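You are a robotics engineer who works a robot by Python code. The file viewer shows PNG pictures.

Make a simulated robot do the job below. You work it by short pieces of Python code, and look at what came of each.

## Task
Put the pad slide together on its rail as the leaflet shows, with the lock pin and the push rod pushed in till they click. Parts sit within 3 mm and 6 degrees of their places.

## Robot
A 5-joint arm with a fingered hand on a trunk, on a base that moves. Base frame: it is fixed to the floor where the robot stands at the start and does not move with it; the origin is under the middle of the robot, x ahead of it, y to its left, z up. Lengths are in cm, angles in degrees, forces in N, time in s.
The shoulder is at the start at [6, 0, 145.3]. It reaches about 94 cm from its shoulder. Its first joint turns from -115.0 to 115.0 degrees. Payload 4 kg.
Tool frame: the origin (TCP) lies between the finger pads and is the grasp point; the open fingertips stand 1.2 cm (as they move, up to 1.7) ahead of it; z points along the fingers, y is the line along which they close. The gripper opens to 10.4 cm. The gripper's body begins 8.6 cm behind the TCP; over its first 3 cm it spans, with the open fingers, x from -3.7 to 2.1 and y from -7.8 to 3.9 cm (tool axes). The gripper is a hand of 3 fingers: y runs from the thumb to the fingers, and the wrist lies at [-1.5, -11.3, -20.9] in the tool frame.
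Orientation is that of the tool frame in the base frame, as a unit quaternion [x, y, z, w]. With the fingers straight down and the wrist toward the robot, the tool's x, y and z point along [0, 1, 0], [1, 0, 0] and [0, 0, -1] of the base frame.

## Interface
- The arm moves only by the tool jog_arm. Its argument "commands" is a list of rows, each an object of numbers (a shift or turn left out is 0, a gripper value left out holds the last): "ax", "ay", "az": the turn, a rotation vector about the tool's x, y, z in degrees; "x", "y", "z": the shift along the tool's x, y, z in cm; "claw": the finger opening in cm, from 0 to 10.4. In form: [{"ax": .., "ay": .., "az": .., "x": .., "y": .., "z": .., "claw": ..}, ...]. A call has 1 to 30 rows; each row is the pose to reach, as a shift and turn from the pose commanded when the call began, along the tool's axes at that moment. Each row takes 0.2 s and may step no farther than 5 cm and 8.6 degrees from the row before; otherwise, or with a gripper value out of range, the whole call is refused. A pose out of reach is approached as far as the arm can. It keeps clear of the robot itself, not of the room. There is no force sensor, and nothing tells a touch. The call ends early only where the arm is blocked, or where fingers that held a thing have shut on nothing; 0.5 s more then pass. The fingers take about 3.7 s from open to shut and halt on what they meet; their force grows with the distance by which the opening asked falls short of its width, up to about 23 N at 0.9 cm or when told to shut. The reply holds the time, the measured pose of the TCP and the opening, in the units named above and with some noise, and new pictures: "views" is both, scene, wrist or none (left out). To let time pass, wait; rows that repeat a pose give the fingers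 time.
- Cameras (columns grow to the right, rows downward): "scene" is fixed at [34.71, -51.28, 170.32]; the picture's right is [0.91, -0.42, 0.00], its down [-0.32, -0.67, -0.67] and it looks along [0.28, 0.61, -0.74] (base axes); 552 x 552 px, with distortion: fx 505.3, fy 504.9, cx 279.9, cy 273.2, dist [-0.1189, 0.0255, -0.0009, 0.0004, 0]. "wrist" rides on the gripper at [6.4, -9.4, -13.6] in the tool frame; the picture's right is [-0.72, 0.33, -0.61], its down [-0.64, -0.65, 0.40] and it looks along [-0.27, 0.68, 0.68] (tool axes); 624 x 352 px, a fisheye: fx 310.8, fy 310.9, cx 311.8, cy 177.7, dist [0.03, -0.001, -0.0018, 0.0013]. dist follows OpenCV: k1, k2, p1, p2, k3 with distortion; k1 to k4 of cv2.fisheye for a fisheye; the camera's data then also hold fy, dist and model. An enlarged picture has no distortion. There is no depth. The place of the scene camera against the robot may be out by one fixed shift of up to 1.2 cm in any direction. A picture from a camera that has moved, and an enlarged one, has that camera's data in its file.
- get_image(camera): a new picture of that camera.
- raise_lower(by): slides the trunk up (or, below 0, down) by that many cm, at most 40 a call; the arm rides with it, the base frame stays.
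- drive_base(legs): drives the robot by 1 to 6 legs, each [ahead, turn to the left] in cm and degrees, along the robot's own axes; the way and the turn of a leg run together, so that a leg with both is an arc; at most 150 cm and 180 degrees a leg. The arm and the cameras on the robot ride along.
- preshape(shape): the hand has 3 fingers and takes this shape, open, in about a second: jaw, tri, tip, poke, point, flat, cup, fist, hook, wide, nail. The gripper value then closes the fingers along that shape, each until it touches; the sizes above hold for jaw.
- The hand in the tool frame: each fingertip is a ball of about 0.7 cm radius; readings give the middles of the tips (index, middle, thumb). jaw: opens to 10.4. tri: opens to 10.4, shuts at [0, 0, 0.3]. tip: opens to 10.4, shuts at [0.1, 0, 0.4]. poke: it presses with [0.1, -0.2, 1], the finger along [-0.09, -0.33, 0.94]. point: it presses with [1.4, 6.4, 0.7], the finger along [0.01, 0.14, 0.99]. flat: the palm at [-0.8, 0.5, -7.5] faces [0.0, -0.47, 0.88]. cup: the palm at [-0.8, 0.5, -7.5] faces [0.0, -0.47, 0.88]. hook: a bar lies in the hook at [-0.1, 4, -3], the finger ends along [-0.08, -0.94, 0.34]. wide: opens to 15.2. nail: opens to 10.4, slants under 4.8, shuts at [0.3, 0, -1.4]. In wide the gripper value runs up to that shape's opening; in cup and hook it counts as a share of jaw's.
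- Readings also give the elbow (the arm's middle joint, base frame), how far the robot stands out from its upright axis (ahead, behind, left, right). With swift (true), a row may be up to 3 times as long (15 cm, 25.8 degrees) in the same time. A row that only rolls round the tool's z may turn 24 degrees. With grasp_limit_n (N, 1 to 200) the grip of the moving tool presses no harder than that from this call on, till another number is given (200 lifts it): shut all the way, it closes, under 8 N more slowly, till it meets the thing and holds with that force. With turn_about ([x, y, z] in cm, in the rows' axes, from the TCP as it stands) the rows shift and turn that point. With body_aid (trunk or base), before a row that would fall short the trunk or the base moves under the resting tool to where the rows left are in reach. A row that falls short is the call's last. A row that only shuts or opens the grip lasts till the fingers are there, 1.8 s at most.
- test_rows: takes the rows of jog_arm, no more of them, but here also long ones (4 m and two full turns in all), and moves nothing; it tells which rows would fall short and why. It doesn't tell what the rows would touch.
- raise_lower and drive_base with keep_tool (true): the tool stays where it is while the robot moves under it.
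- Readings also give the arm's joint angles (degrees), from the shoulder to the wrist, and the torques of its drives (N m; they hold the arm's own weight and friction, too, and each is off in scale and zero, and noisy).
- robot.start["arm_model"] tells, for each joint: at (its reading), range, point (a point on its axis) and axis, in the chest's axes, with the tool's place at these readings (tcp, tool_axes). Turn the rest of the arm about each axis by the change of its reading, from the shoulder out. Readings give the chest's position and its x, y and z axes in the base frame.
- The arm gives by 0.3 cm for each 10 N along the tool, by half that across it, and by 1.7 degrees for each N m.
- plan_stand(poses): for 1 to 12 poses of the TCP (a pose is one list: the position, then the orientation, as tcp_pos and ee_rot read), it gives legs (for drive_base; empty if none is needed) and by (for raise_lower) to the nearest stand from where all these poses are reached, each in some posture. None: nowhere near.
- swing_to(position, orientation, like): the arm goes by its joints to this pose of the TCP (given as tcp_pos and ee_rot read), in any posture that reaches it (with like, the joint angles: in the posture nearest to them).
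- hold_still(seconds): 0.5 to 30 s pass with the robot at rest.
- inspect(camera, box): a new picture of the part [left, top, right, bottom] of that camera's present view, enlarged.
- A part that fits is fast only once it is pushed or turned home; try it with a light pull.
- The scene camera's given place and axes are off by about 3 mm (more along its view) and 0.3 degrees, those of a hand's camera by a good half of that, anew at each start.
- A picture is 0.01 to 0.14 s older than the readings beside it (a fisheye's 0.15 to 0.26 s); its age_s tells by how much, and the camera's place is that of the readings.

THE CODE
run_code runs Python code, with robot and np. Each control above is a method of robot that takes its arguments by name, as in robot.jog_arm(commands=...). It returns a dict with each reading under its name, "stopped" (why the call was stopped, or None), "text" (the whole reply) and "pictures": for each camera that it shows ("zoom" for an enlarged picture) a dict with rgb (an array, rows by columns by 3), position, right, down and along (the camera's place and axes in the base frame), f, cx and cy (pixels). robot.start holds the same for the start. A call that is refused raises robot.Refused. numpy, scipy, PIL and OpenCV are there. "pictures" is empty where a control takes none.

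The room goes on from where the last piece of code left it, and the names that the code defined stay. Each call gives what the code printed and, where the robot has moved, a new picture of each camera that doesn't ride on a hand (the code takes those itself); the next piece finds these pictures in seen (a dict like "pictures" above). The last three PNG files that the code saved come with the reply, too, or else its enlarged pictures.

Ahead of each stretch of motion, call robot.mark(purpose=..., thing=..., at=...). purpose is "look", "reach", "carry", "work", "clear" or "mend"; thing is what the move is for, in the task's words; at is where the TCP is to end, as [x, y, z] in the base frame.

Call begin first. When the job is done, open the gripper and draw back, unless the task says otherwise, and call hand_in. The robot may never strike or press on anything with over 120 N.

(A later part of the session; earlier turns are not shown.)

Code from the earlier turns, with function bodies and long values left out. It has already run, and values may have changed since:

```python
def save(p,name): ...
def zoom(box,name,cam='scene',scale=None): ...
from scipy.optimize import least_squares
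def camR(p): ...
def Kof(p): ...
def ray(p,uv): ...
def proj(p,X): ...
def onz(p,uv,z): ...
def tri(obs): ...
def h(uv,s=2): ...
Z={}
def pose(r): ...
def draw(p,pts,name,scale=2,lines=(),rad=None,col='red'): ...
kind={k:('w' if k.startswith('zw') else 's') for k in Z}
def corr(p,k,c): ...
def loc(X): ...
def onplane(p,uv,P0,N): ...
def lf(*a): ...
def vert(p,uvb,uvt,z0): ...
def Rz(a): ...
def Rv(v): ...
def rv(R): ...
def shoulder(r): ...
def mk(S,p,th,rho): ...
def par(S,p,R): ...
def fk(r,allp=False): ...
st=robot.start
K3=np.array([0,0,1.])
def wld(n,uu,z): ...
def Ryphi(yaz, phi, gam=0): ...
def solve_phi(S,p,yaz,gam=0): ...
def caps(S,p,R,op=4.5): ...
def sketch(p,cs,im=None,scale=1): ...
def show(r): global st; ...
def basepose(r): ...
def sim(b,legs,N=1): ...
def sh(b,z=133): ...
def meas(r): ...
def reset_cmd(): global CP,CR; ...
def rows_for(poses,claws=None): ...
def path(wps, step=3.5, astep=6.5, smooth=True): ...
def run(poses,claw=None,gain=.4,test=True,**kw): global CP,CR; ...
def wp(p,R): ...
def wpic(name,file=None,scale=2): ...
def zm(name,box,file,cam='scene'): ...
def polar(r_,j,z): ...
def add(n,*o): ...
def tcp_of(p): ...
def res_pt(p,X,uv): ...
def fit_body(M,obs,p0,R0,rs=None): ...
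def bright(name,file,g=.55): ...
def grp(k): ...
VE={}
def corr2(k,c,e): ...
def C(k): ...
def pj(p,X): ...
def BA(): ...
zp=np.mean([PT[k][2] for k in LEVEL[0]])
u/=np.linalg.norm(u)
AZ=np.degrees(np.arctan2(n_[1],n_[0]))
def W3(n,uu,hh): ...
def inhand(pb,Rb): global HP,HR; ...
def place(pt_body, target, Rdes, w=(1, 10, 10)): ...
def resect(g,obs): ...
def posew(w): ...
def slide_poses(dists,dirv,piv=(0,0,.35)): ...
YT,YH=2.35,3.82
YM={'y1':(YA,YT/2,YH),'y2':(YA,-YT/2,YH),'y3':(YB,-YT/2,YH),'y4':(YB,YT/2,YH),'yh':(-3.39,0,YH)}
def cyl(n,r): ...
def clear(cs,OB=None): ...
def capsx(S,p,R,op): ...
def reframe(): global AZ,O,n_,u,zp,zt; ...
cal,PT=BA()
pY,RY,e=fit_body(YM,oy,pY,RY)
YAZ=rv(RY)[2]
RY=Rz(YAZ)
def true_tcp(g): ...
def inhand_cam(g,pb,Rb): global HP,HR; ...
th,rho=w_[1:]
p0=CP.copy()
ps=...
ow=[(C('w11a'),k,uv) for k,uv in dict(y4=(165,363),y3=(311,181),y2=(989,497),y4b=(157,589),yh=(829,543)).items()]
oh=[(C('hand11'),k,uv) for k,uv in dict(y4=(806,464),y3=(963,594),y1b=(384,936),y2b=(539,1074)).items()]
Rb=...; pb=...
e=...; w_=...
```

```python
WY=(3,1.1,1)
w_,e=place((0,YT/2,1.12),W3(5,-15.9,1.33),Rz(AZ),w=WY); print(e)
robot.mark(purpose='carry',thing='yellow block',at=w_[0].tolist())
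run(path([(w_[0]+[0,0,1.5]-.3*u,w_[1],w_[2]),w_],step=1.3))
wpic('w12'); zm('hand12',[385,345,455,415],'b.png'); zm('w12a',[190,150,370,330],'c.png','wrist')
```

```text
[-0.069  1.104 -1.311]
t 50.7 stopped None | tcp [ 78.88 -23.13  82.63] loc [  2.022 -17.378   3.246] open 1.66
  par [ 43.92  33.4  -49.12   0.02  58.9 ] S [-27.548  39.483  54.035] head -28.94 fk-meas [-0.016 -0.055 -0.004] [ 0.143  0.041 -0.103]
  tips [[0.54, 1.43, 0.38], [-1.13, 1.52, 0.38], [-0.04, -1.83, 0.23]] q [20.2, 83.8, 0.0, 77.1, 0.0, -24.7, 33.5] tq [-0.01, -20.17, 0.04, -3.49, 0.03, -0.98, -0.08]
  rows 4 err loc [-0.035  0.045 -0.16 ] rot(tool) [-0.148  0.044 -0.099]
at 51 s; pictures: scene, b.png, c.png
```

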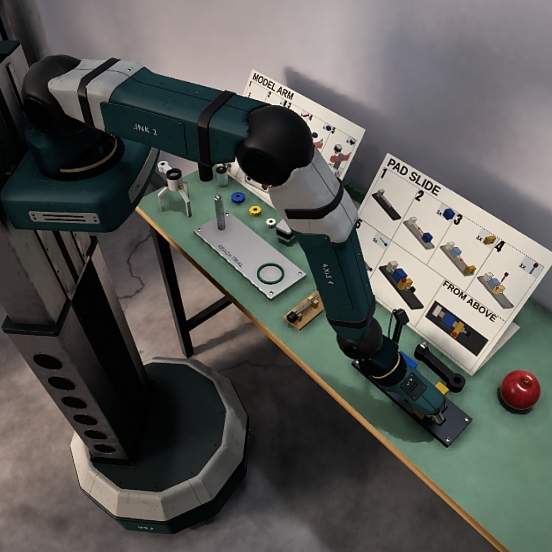

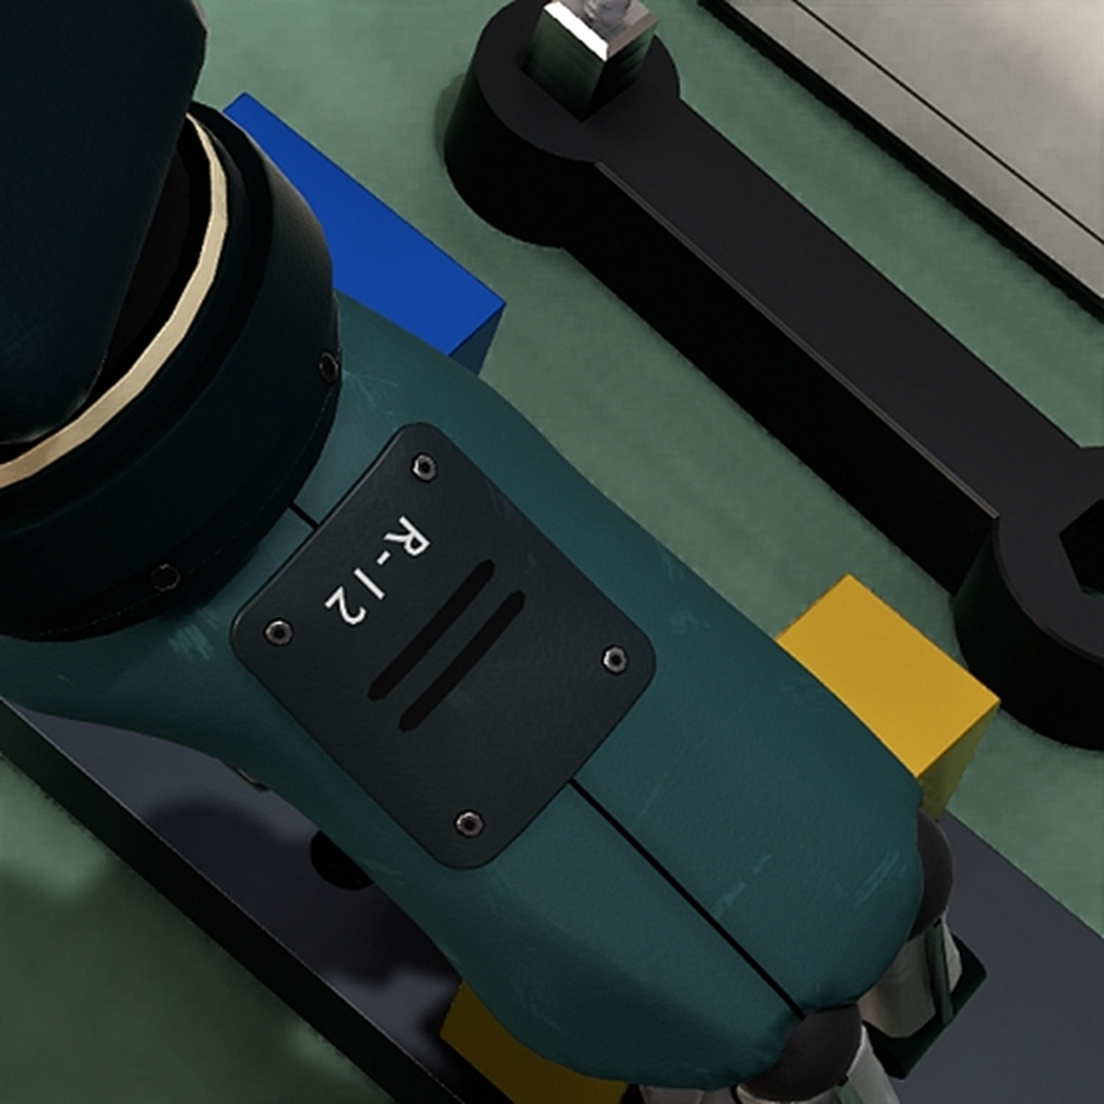

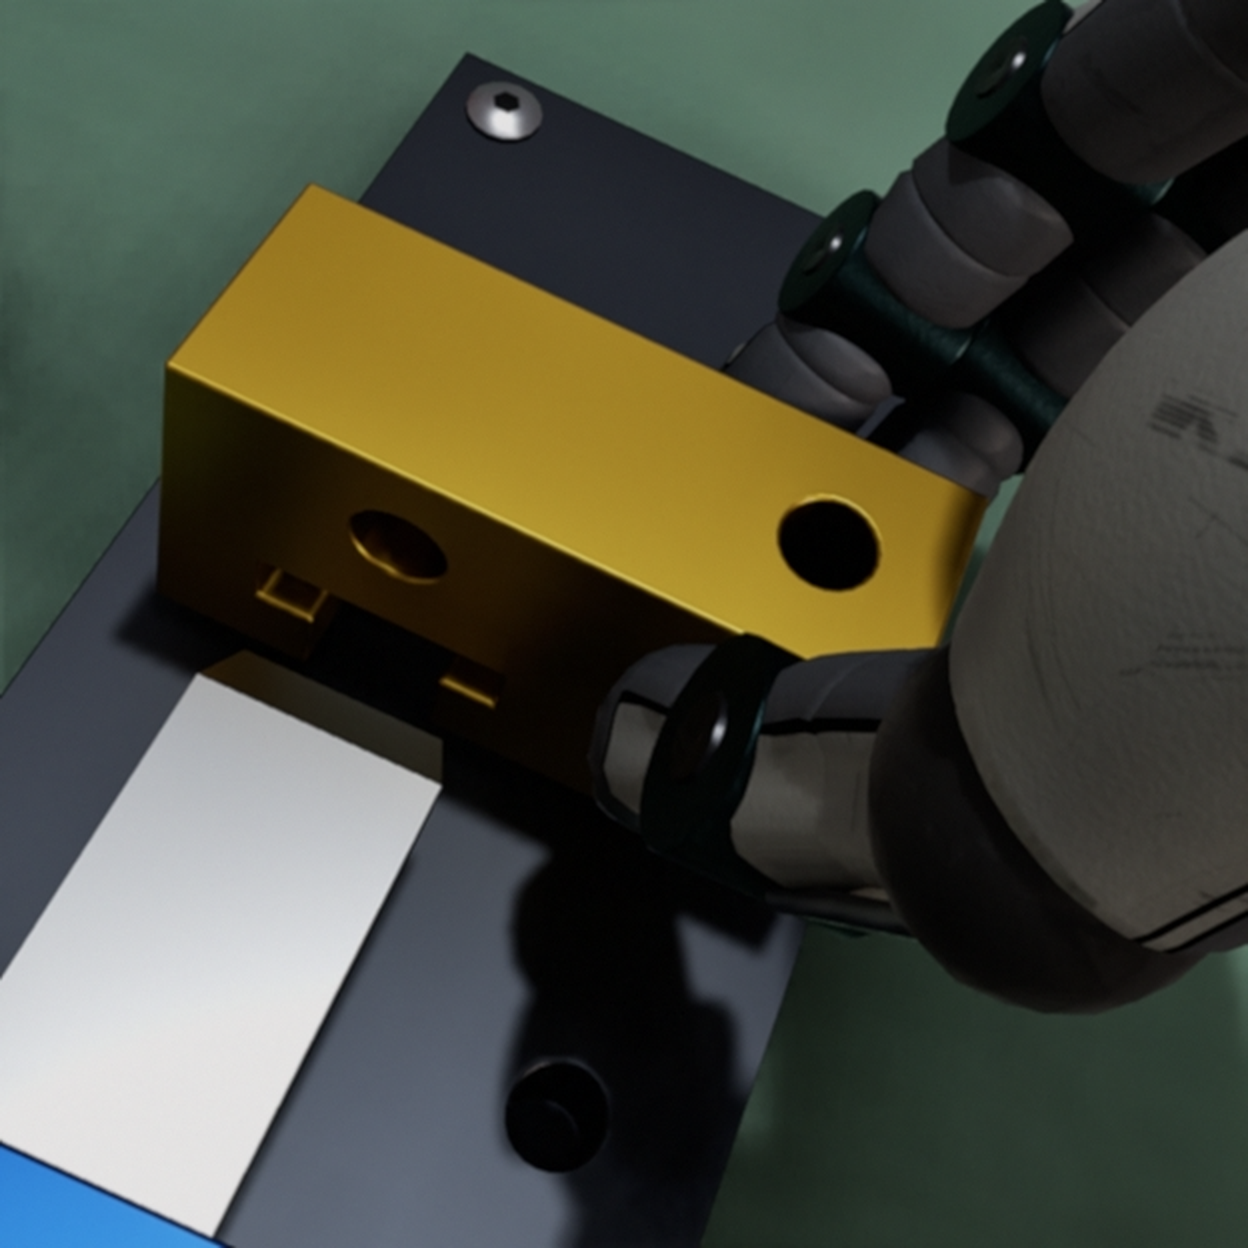

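```python
resect('w12',[('w12a','re2',(198,673)),('w12a','re1',(442,787)),('w12a','hole',(557,1115)),('w12a','scr3',(507,102)),('w12a','pl3',(467,52))])
ow=[(C('w12a'),k,uv) for k,uv in dict(y4=(165,363),y3=(311,182),y2=(989,497),y4b=(157,590),yh=(829,543)).items()]
oh=[(C('hand12'),k,uv) for k,uv in dict(y4=(849,574),y3=(1001,701),y1b=(439,1034)).items()]
for o in (ow,ow+oh):
    pb,Rb,e=fit_body(YM,o,CP+CR@HP,CR@HR); print(loc(pb),rv(Rz(-AZ)@Rb),e,'slot',loc(pb+Rb@[0,YT/2,1.12]))
for uv in [(256,594),(493,708),(260,562),(503,675)]: print(loc(onplane(C('w12a'),h(uv),pb+Rb@[0,YT/2,0],Rb[:,1])))
```

```text
resect [ 0.059  0.056  0.215 -0.069 -0.009 -0.054] 0.034672371123652033
[  4.884 -17.17    0.571] [-0.229  1.721 -1.55 ] 0.01006096114000685 slot [  4.949 -15.991   1.685]
[  4.842 -17.167   0.473] [ 0.158  1.521 -1.133] 0.108238276380117 slot [  4.895 -15.995   1.595]
[  6.187 -16.02    1.345]
[  3.718 -15.971   1.35 ]
[  6.201 -16.022   1.938]
[  3.741 -15.973   2.009]
at 51 s; pictures: none, as the robot has not moved
```

```python
def joint(g,stat,M,obs,p0,R0,pr=.12):
    def f(x):
        e=x[6:]; R=Rv(x[3:6])@R0; r=[]; cache={}
        def cam(k):
            if k not in cache: cache[k]=corr2(k,cal,e if kind[k]=='w' else None)
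            return cache[k]
        for k,n,uv in stat: r+=res_pt(cam(k),PT[n] if isinstance(n,str) else n,uv)
        for k,n,uv in obs: r+=res_pt(cam(k),x[:3]+R@np.array(M[n] if isinstance(n,str) else n),uv)
        return np.r_[np.array(r)/.025,e/np.array([pr]*3+[.15]*3)]
    s=least_squares(f,np.r_[p0,np.zeros(9)]); VE[g]=s.x[6:]; print('e',s.x[6:],'res',(s.fun[:-6]*.025).round(2)); return s.x[:3],Rv(s.x[3:6])@R0
def ob(k,**d): return [(k,n,uv) for n,uv in d.items()]
pb1,Rb1=joint('w11',ob('w11a',re2=(129,841),re1=(342,947),rt2=(173,814),rt1=(346,900),pl3=(411,202)),YM,ob('w11a',y4=(165,363),y3=(311,181),y2=(989,497),y4b=(157,589),yh=(829,543))+ob('hand11',y4=(806,464),y3=(963,594),y1b=(384,936),y2b=(539,1074)),pb+[0,0,3.5],Rb)
print(loc(pb1),rv(Rz(-AZ)@Rb1),'slot',loc(pb1+Rb1@[0,YT/2,1.12]))
pb,Rb=joint('w12',ob('w12a',re2=(198,673),re1=(442,787),hole=(557,1115),scr3=(507,102),pl3=(467,52)),YM,ob('w12a',y4=(165,363),y3=(311,182),y2=(989,497),y4b=(157,590),yh=(829,543))+ob('hand12',y4=(849,574),y3=(1001,701),y1b=(439,1034)),pb,Rb)
print(loc(pb),rv(Rz(-AZ)@Rb),'slot',loc(pb+Rb@[0,YT/2,1.12]))
for uv in [(256,594),(493,708),(260,562),(503,675)]: print(loc(onplane(C('w12a'),h(uv),pb+Rb@[0,YT/2,0],Rb[:,1])))
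print(loc(tcp_of(Z['w11'])[0]),loc(tcp_of(Z['w12'])[0]),loc(tcp_of(Z['w12a'])[0]),Z['w12a']['age_s'],Z['hand12']['age_s'])
print(loc([onz(C('hand12'),h(x),zp+3.95) for x in [(245,92),(506,303)]]),loc([onz(C('b7'),h(x),zp+3.95) for x in [(624,284),(854,471)]]))
zm('w13a',[190,150,370,330],'c.png','wrist');zm('hand13',[390,355,460,425],'b.png'); print(loc(tcp_of(Z['w13a'])[0]))
```

```text
e [ 0.037  0.106  0.041  0.095  0.089 -0.086] res [ 0.01 -0.02 -0.01 -0.02  0.04 -0.01 -0.   -0.01 -0.03  0.   -0.02  0.   -0.    0.    0.03  0.01 -0.    0.02 -0.    0.01  0.03 -0.02  0.02 -0.01
 -0.01  0.    0.01  0.03]
[  4.732 -17.721   3.799] [ 1.355  3.271 -0.22 ] slot [  4.801 -16.573   4.944]
e [-0.069  0.064  0.052 -0.224 -0.323  0.026] res [ 0.05  0.04  0.03  0.06  0.    0.01  0.04  0.04 -0.02  0.04 -0.02 -0.04 -0.02 -0.04 -0.01 -0.03 -0.02 -0.06 -0.04 -0.03 -0.06  0.03 -0.07  0.03
 -0.07  0.03]
[  4.818 -17.164   0.437] [-0.201  1.502 -1.356] slot [  4.875 -15.986   1.552]
[  6.145 -16.017   1.283]
[  3.682 -15.958   1.302]
[  6.155 -16.015   1.877]
[  3.701 -15.956   1.961]
[  1.777 -18.061   6.982] [  1.828 -17.326   3.387] [  1.828 -17.326   3.387] 0.206 0.099
[[  7.232  -6.224   3.95 ]
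 [  7.228 -10.574   3.95 ]] [[  7.243  -6.229   3.95 ]
 [  7.224 -10.561   3.95 ]]
[  1.828 -17.326   3.387]
at 51 s; pictures: c.png, b.png
```

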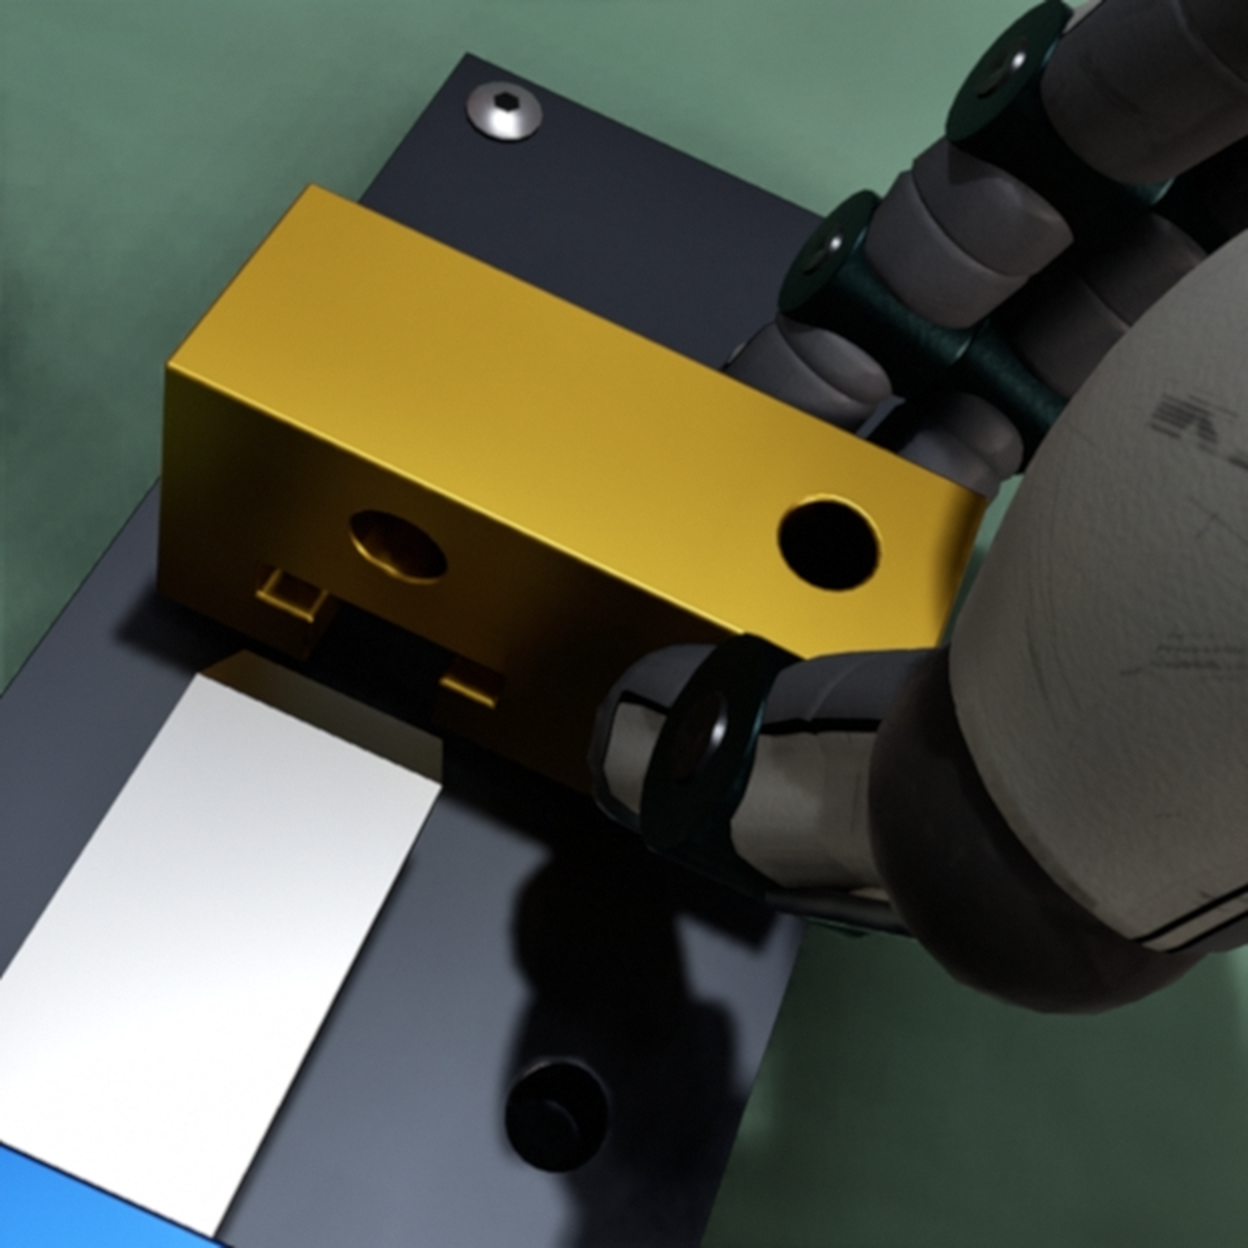

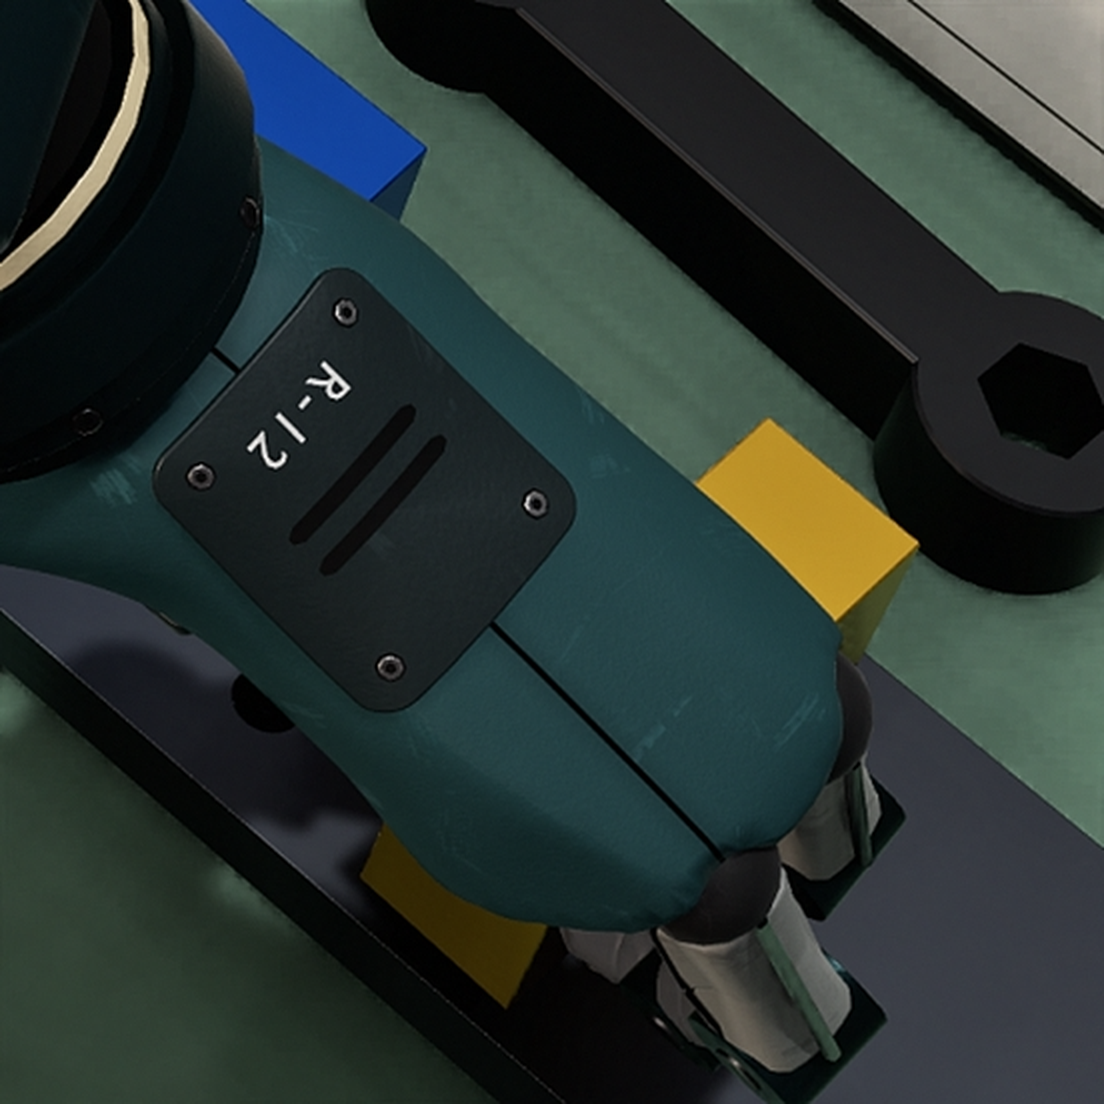

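```python
w_=wp(CP+.3*u,CR)
run([posew(w_)]*2,gain=.2)
wpic('w14');zm('w14a',[190,150,370,330],'c.png','wrist');zm('hand14',[390,355,460,425],'b.png'); print(loc(tcp_of(Z['w14a'])[0]))
```

```text
t 51.2 stopped None | tcp [ 78.77 -22.9   82.65] loc [  1.981 -17.127   3.266] open 1.66
  par [ 43.94  33.36 -49.07   0.04  58.69] S [-27.557  39.486  54.025] head -28.94 fk-meas [ 0.075 -0.104  0.091] [ 0.089 -0.024 -0.115]
  tips [[0.54, 1.43, 0.38], [-1.13, 1.52, 0.38], [-0.04, -1.83, 0.23]] q [20.1, 83.5, 0.0, 77.7, 0.0, -25.1, 33.5] tq [-0.53, -20.26, -0.01, -3.37, 0.04, -1.06, -0.05]
  rows 2 err loc [-0.04  -0.043 -0.047] rot(tool) [-0.158 -0.027 -0.16 ]
[  1.909 -17.035   3.418]
at 51 s; pictures: scene, c.png, b.png
```

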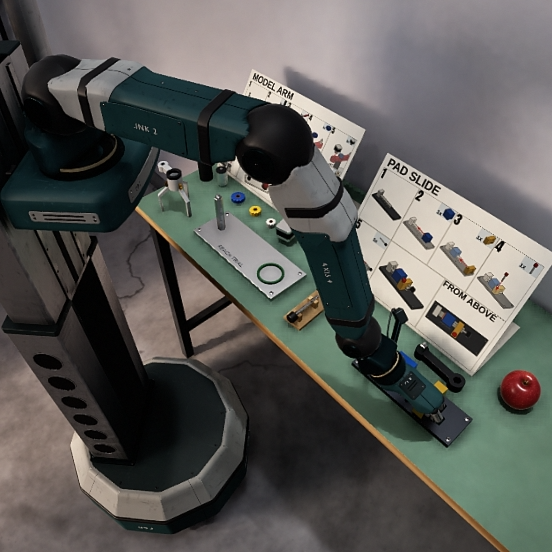

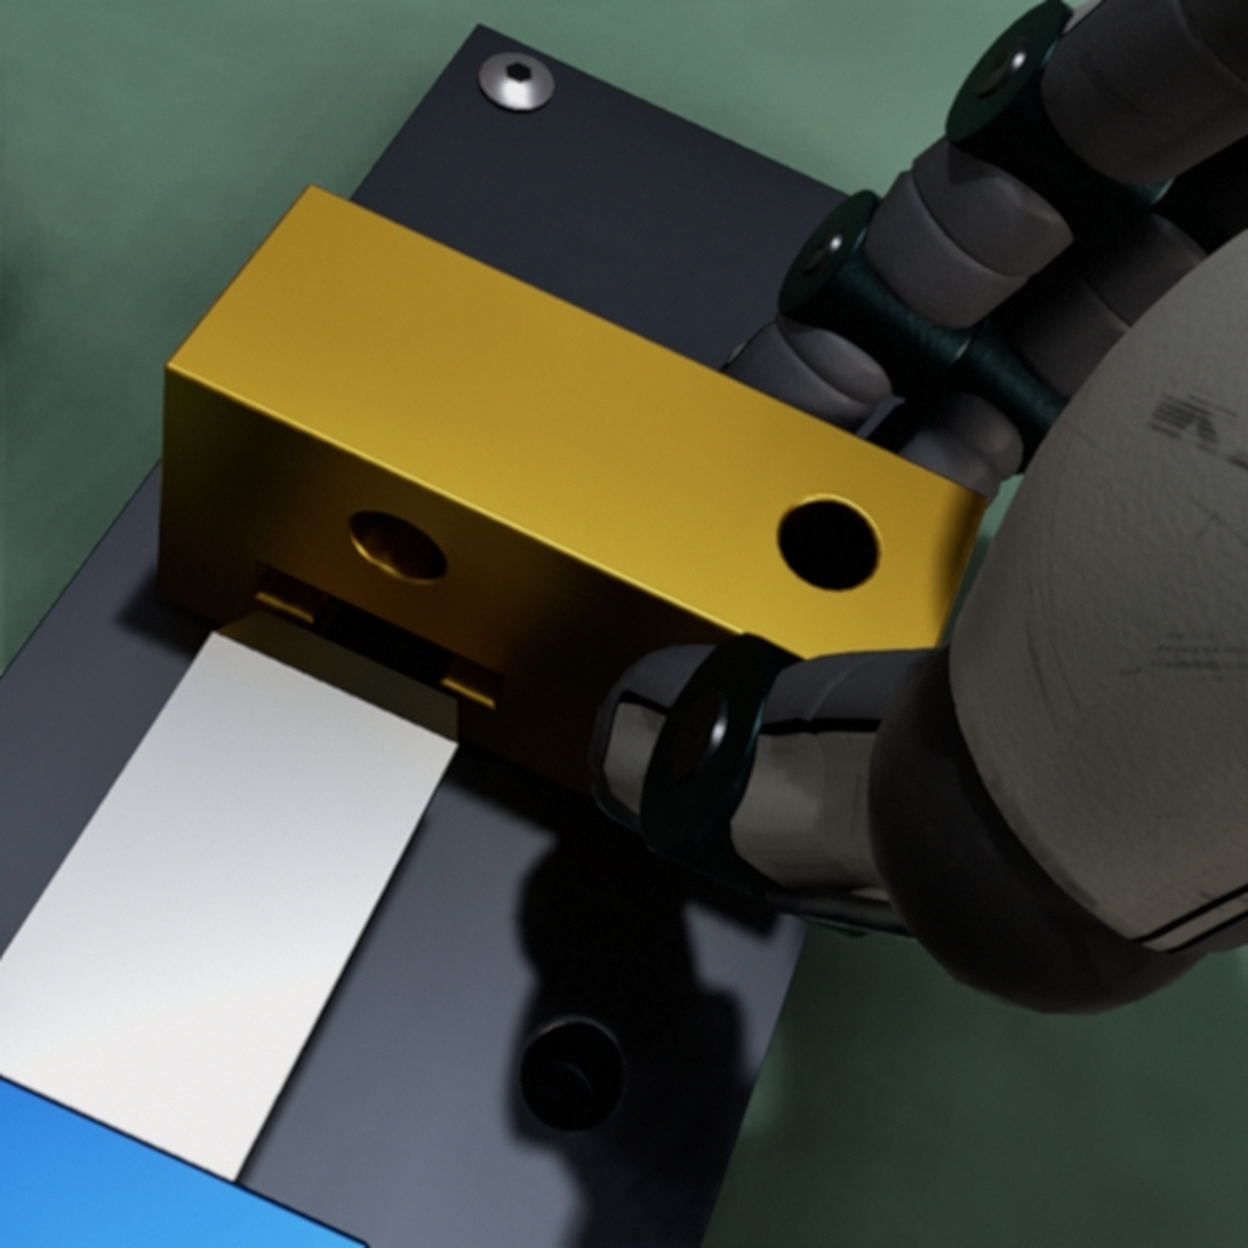

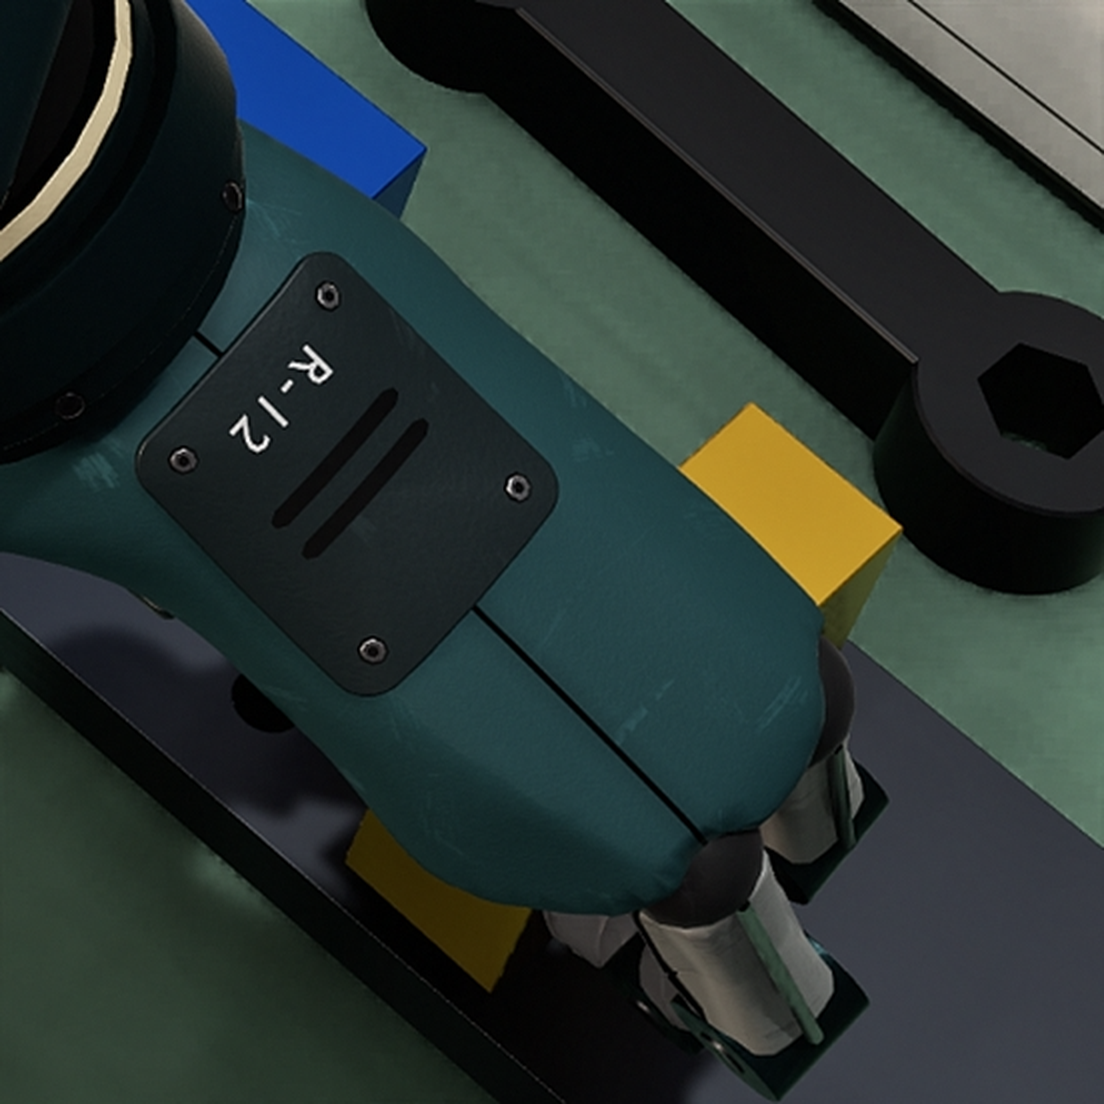

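```python
s14=ob('w14a',re2=(213,631),re1=(459,744),hole=(572,1073),scr3=(519,72),pl3=(478,23),rt1=(458,698),rt2=(259,608))
o14=ob('w14a',y4=(165,364),y3=(311,183),y2=(989,497),y4b=(157,591),yh=(829,543))
h14=ob('hand14',y4=(751,402),y3=(903,529),y1b=(345,861),y2b=(491,993))
pb,Rb=joint('w14',s14,YM,o14+h14,pb,Rb)
print(loc(pb),rv(Rz(-AZ)@Rb),'slot',loc(pb+Rb@[0,YT/2,1.12]))
pb,Rb=joint('w14',s14,YM,o14+h14,pb,Rb,pr=1)
print(loc(pb),rv(Rz(-AZ)@Rb),'slot',loc(pb+Rb@[0,YT/2,1.12]))
p_,R_=joint('w14',s14,YM,o14,pb,Rb,pr=1)
print(loc(p_),rv(Rz(-AZ)@R_),'slot',loc(p_+R_@[0,YT/2,1.12]))
for k,n,uv in h14: print(n,uv,(proj(C(k),p_+R_@YM[n])[0]+.5)*2-.5)
for hh in (.2,.4,.6): print(hh,loc([onz(C(k),h(uv),zp+hh+YM[n][2]+(-YM[n][0]*.026)) for k,n,uv in h14])[:,:2].ravel())
print({k:v for k,v in Z['w14a'].items() if k!='rgb'},loc(C('w14a')['position']))
```

```text
e [-0.038  0.019 -0.056 -0.002  0.028 -0.129] res [-0.    0.    0.02  0.02 -0.01  0.    0.03 -0.   -0.05 -0.    0.01  0.01  0.02 -0.   -0.   -0.01  0.   -0.    0.   -0.   -0.   -0.01 -0.02 -0.01
 -0.01 -0.01  0.    0.   -0.01  0.01 -0.01  0.01]
[  4.845 -16.847   0.322] [-0.114  1.535 -1.269] slot [  4.901 -15.67    1.439]
e [-0.042  0.021 -0.068 -0.022  0.009 -0.127] res [ 0.    0.    0.02  0.02 -0.01  0.    0.03 -0.   -0.05 -0.    0.01  0.01  0.02 -0.    0.   -0.01  0.    0.    0.   -0.   -0.   -0.01 -0.02 -0.01
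 -0.01 -0.01  0.    0.   -0.01  0.01 -0.01  0.01]
[  4.845 -16.848   0.319] [-0.142  1.54  -1.283] slot [  4.901 -15.671   1.436]
e [-0.024  0.017 -0.067 -0.018  0.045 -0.134] res [-0.   -0.    0.01  0.01 -0.01 -0.    0.03 -0.   -0.05 -0.    0.01  0.01  0.02 -0.01  0.    0.    0.    0.    0.01 -0.   -0.   -0.   -0.01 -0.  ]
[  4.852 -16.863   0.304] [-0.073  1.689 -1.418] slot [  4.914 -15.687   1.422]
y4 (751, 402) [754.089 404.348]
y3 (903, 529) [904.705 530.556]
y1b (345, 861) [346.542 859.952]
y2b (491, 993) [492.483 992.377]
0.2 [  7.321 -15.677   7.269 -18.047   0.383 -15.55    0.332 -17.899]
0.4 [  7.19  -15.715   7.138 -18.08    0.273 -15.587   0.222 -17.93 ]
0.6 [  7.059 -15.753   7.008 -18.113   0.163 -15.624   0.113 -17.962]
{'position': array([ 76.85, -13.15,  97.54]), 'right': array([-0.788, -0.537,  0.3  ]), 'down': array([-0.585,  0.502, -0.637]), 'along': array([ 0.192, -0.677, -0.71 ]), 'f': 958.0, 'cx': 427.6, 'cy': 89.7, 'age_s': 0.187} [ 2.853 -7.236 18.049]
at 51 s; pictures: none, as the robot has not moved
```

```python
inhand(pb,Rb)
ws=[place((0,YT/2,1.12),W3(5,uu,1.31),Rz(AZ),w=(3,1,1.1)) for uu in (-15.55,-15.25,-14.9,-14.5,-14,-13.5,-13,-12.6,-12.35,-12.27)]; print(ws[0][1],ws[-1][1])
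robot.mark(purpose='work',thing='yellow block',at=ws[-1][0][0].tolist())
run([posew(w[0]) for w in ws],gain=0)
wpic('w15');zm('w15a',[180,130,380,330],'c.png','wrist');zm('hand15',[375,345,445,415],'b.png')
```

```text
[-0.077  1.498 -1.225] [-0.043  0.792 -0.657]
t 53.3 stopped None | tcp [ 77.87 -19.7   82.56] loc [  2.014 -13.803   3.176] open 1.74
  par [ 44.12  34.51 -47.75  -0.04  56.31] S [-27.552  39.505  54.035] head -28.94 fk-meas [ 0.067 -0.078 -0.064] [0.107 0.06  0.043]
  tips [[0.54, 1.43, 0.38], [-1.13, 1.52, 0.38], [-0.04, -1.83, 0.23]] q [18.8, 82.0, 0.0, 84.4, 0.0, -30.4, 34.5] tq [-1.28, -19.24, 0.24, -2.68, 0.03, -1.02, -0.06]
  rows 10 err loc [-0.09  -0.068 -0.008] rot(tool) [-0.081 -0.052 -0.003]
at 53 s; pictures: scene, c.png, b.png
```

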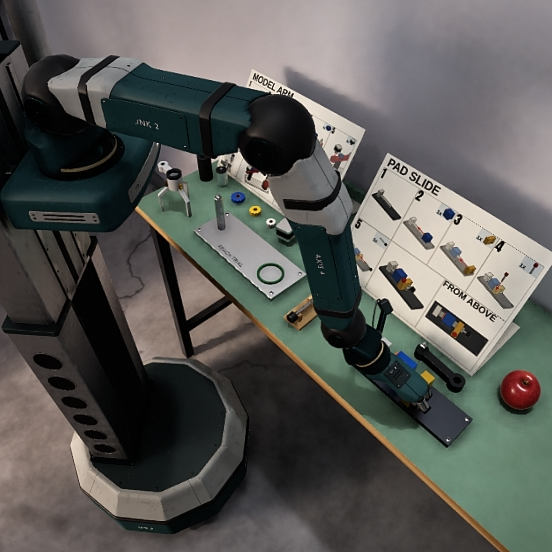

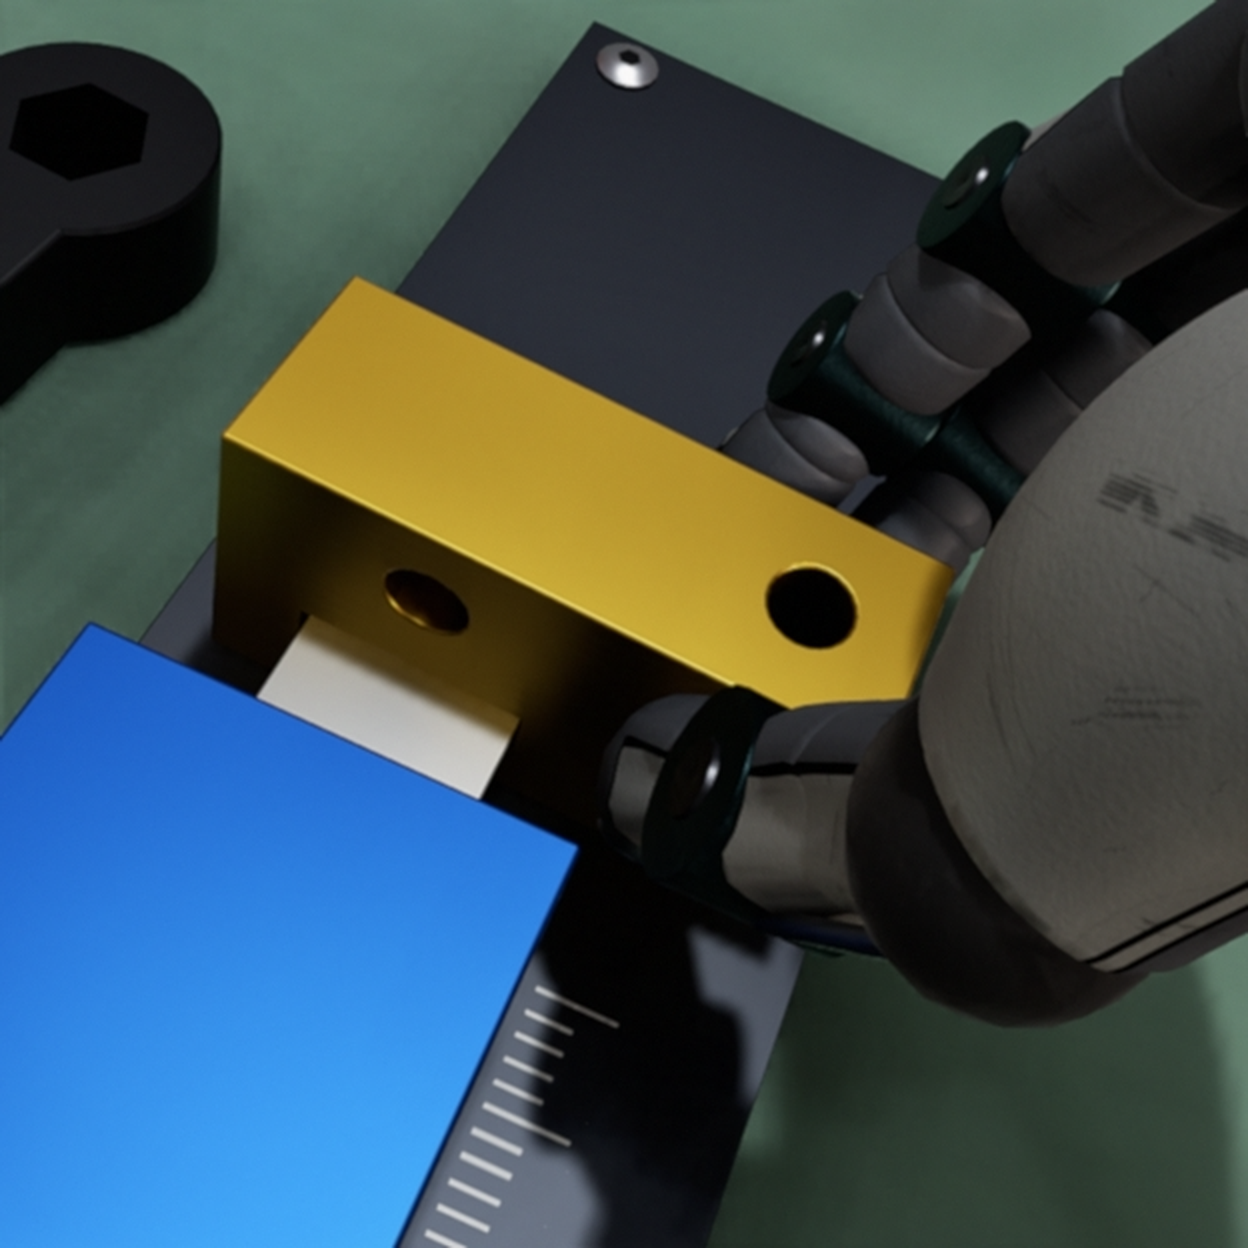

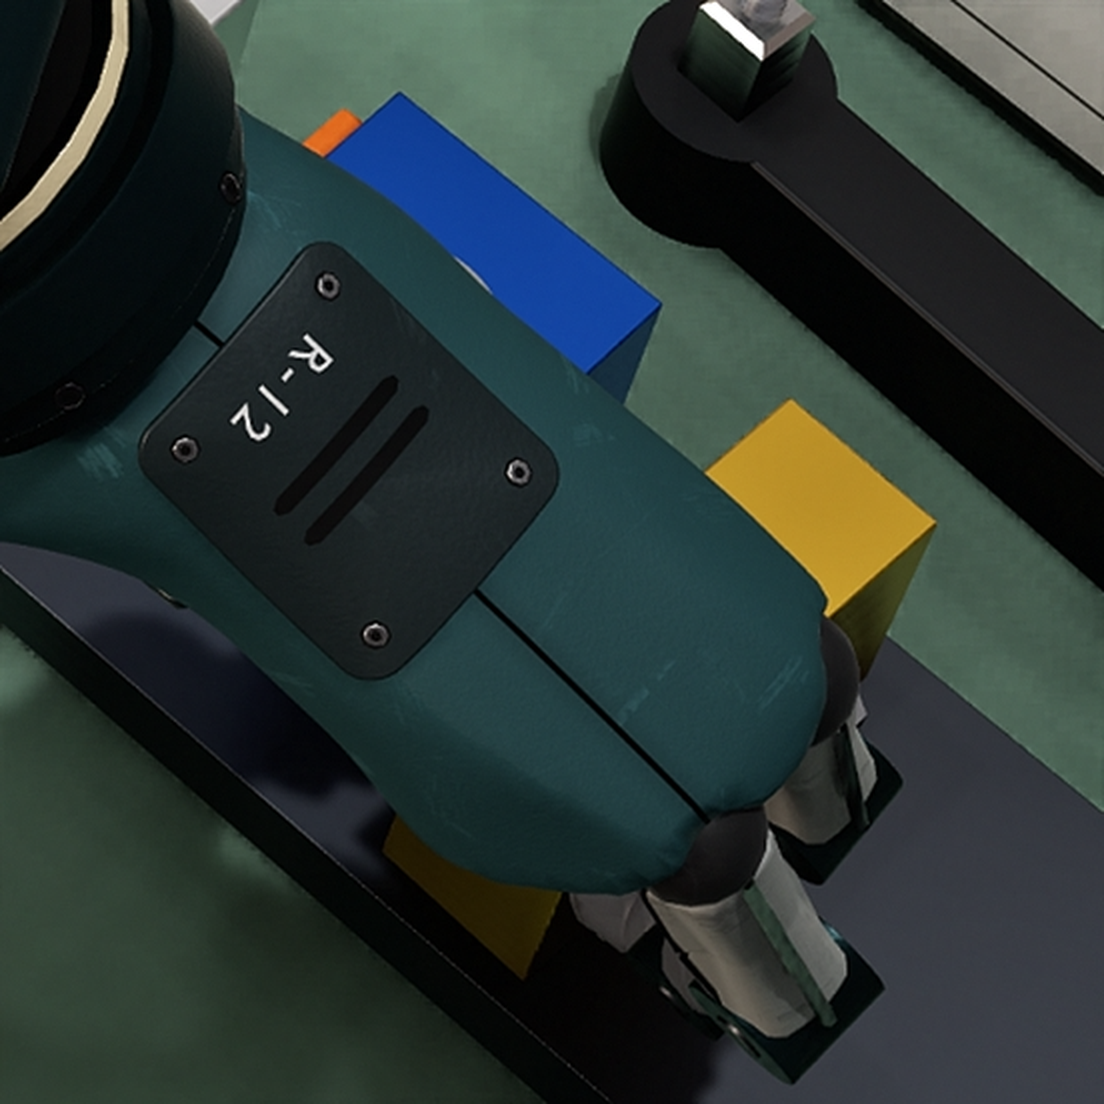

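```python
pb,Rb=joint('w15',ob('w15a',scr3=(629,57),pl3=(594,20),sc4i=(537,989),sc4o=(618,1025)),YM,ob('w15a',y4=(222,435),y3=(356,276),y2=(955,567),yh=(812,606))+ob('hand15',y4=(792,399),y3=(937,523),y1b=(383,850),y2b=(524,980)),CP+CR@HP,Rb)
print(loc(pb),rv(Rz(-AZ)@Rb),'hole bottom',loc(pb+Rb@[-3.39,0,0]),'top',loc(pb+Rb@[-3.39,0,YH]),loc(PT['hole']))
```

```text
e [ 0.078 -0.152 -0.127 -0.011 -0.005 -0.27 ] res [ 0.02 -0.01 -0.05 -0.02  0.03  0.04  0.01  0.03  0.02 -0.    0.03 -0.01 -0.02 -0.02 -0.04 -0.01 -0.    0.   -0.02 -0.02 -0.01  0.01 -0.01 -0.  ]
[  4.975 -13.632   0.232] [ 1.187  0.011 -1.477] hole bottom [  1.586 -13.545   0.233] top [  1.586 -13.624   4.053] [  1.617 -13.382  -0.004]
at 53 s; pictures: none, as the robot has not moved
```

```python
w_=wp(CP+.18*u,CR)
robot.mark(purpose='work',thing='yellow block',at=w_[0].tolist())
run([posew(w_)],gain=0)
zm('hand16',[375,345,445,415],'b.png'); bright('hand16','b.png',.7)
```

```text
t 53.7 stopped None | tcp [ 77.98 -19.54  82.5 ] loc [  2.164 -13.68    3.116] open 1.74
  par [ 44.02  34.65 -47.6    0.11  56.27] S [-27.566  39.457  53.973] head -28.95 fk-meas [ 0.01  -0.171  0.04 ] [-0.109  0.03  -0.09 ]
  tips [[0.51, 1.57, 0.45], [-1.13, 1.52, 0.38], [-0.04, -1.83, 0.23]] q [18.7, 81.8, 0.0, 84.7, 0.0, -30.6, 34.6] tq [-2.49, -18.62, 0.18, -2.3, 0.03, -0.86, 0.0]
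  rows 1 err loc [ 0.036 -0.148 -0.037] rot(tool) [-0.039  0.009 -0.036]
at 54 s; pictures: scene, b.png
```

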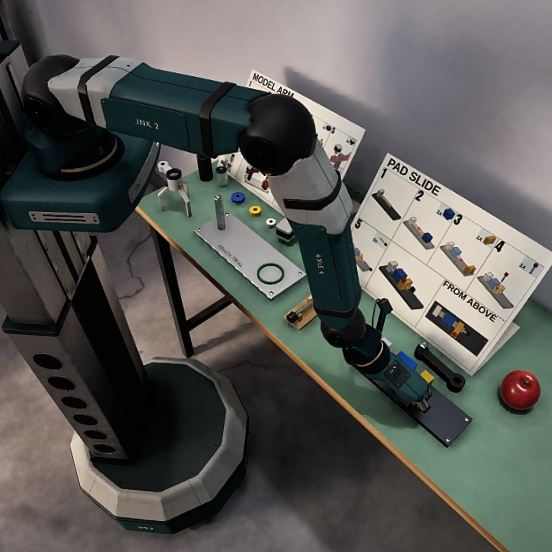

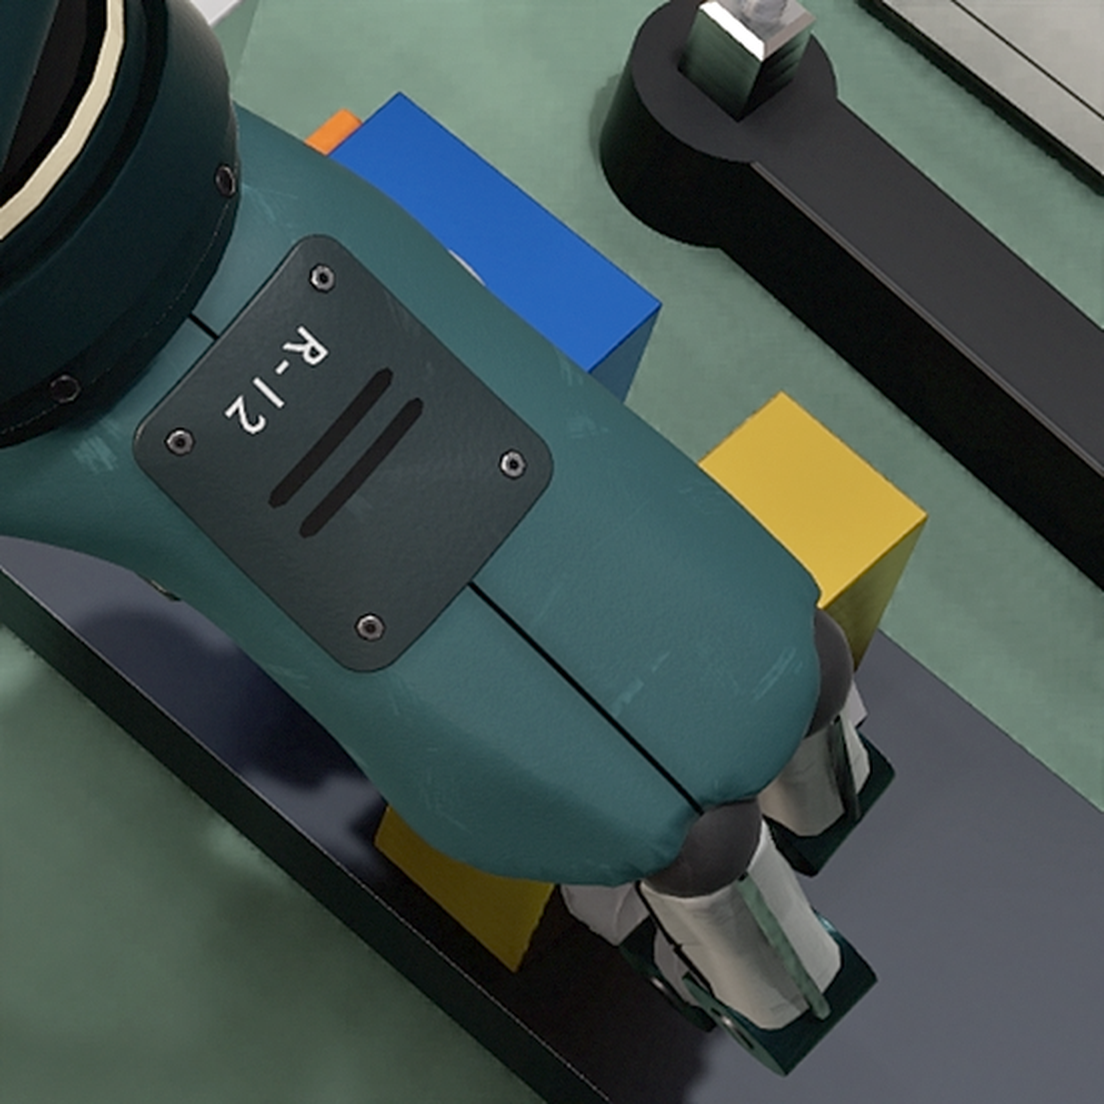

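```python
print(loc(onz(C('hand16'),h((374,841)),zp+.24)),loc(onz(C('hand16'),h((515,971)),zp+.22)),loc(PT['pintop']))
S=shoulder(st); PINF=np.array([-.25,0.0,.35])
F=PT['pintop']-[0,0,.62]; pg=F.copy()
for _ in range(3): Rg=mk(S,pg,37,0); pg=F-Rg@PINF
robot.mark(purpose='clear',thing='yellow block',at=(CP+[0,0,4]).tolist())
t=par(S,CP,CR); up=-CR[:,2]*.5+K3*.5
ps=path([(CP+up*3.5,t[0],t[1])],step=1.5)
run([(CP,CR)]+ps,claw=3.1)
robot.mark(purpose='reach',thing='lock pin',at=pg.tolist())
run(path([(CP+[0,0,6],t[0],t[1]-4),(pg+[0,0,9],37,0),(pg+[0,0,2.6],37,0)],step=3.2),claw=3.1)
wpic('w17','a.png');zm('w17a',[190,170,370,350],'c.png','wrist');zm('y17',[365,340,440,415],'b.png')
```

```text
[  0.472 -12.183   0.24 ] [  0.406 -14.528   0.22 ] [10.625 16.928  5.568]
t 55.7 stopped None | tcp [ 77.25 -19.62  85.85] loc [  1.441 -13.552   6.466] open 3.18
  par [ 43.92  34.74 -48.1   -0.1   54.05] S [-27.574  39.501  53.975] head -28.94 fk-meas [-0.02  -0.029 -0.016] [-0.109  0.013  0.191]
  tips [[0.48, 2.33, 0.37], [-1.07, 2.24, 0.43], [-0.02, -2.41, 0.26]] q [19.2, 76.1, 0.0, 90.8, 0.0, -30.9, 34.5] tq [-0.47, -18.08, 0.03, -2.39, 0.07, -0.76, -0.13]
  rows 5 err loc [ 0.008 -0.025 -0.061] rot(tool) [ 0.027 -0.079 -0.058]
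t 59.0 stopped None | tcp [77.62 12.54 87.39] loc [10.809 17.216  8.006] open 3.16
  par [ 37.09  -0.09 -15.91  -0.02  41.52] S [-27.577  39.596  54.066] head -28.94 fk-meas [-0.08  -0.022 -0.006] [ 0.038  0.077 -0.021]
  tips [[0.48, 2.33, 0.37], [-1.07, 2.24, 0.43], [-0.02, -2.41, 0.26]] q [-13.0, 65.8, 0.0, 119.4, 0.0, -42.2, -0.1] tq [-0.15, -15.12, 0.17, -0.23, 0.02, -0.62, -0.08]
  rows 14 err loc [0.026 0.077 0.076] rot(tool) [-0.041 -0.055 -0.08 ]
at 59 s; pictures: scene, a.png, c.png, b.png
```

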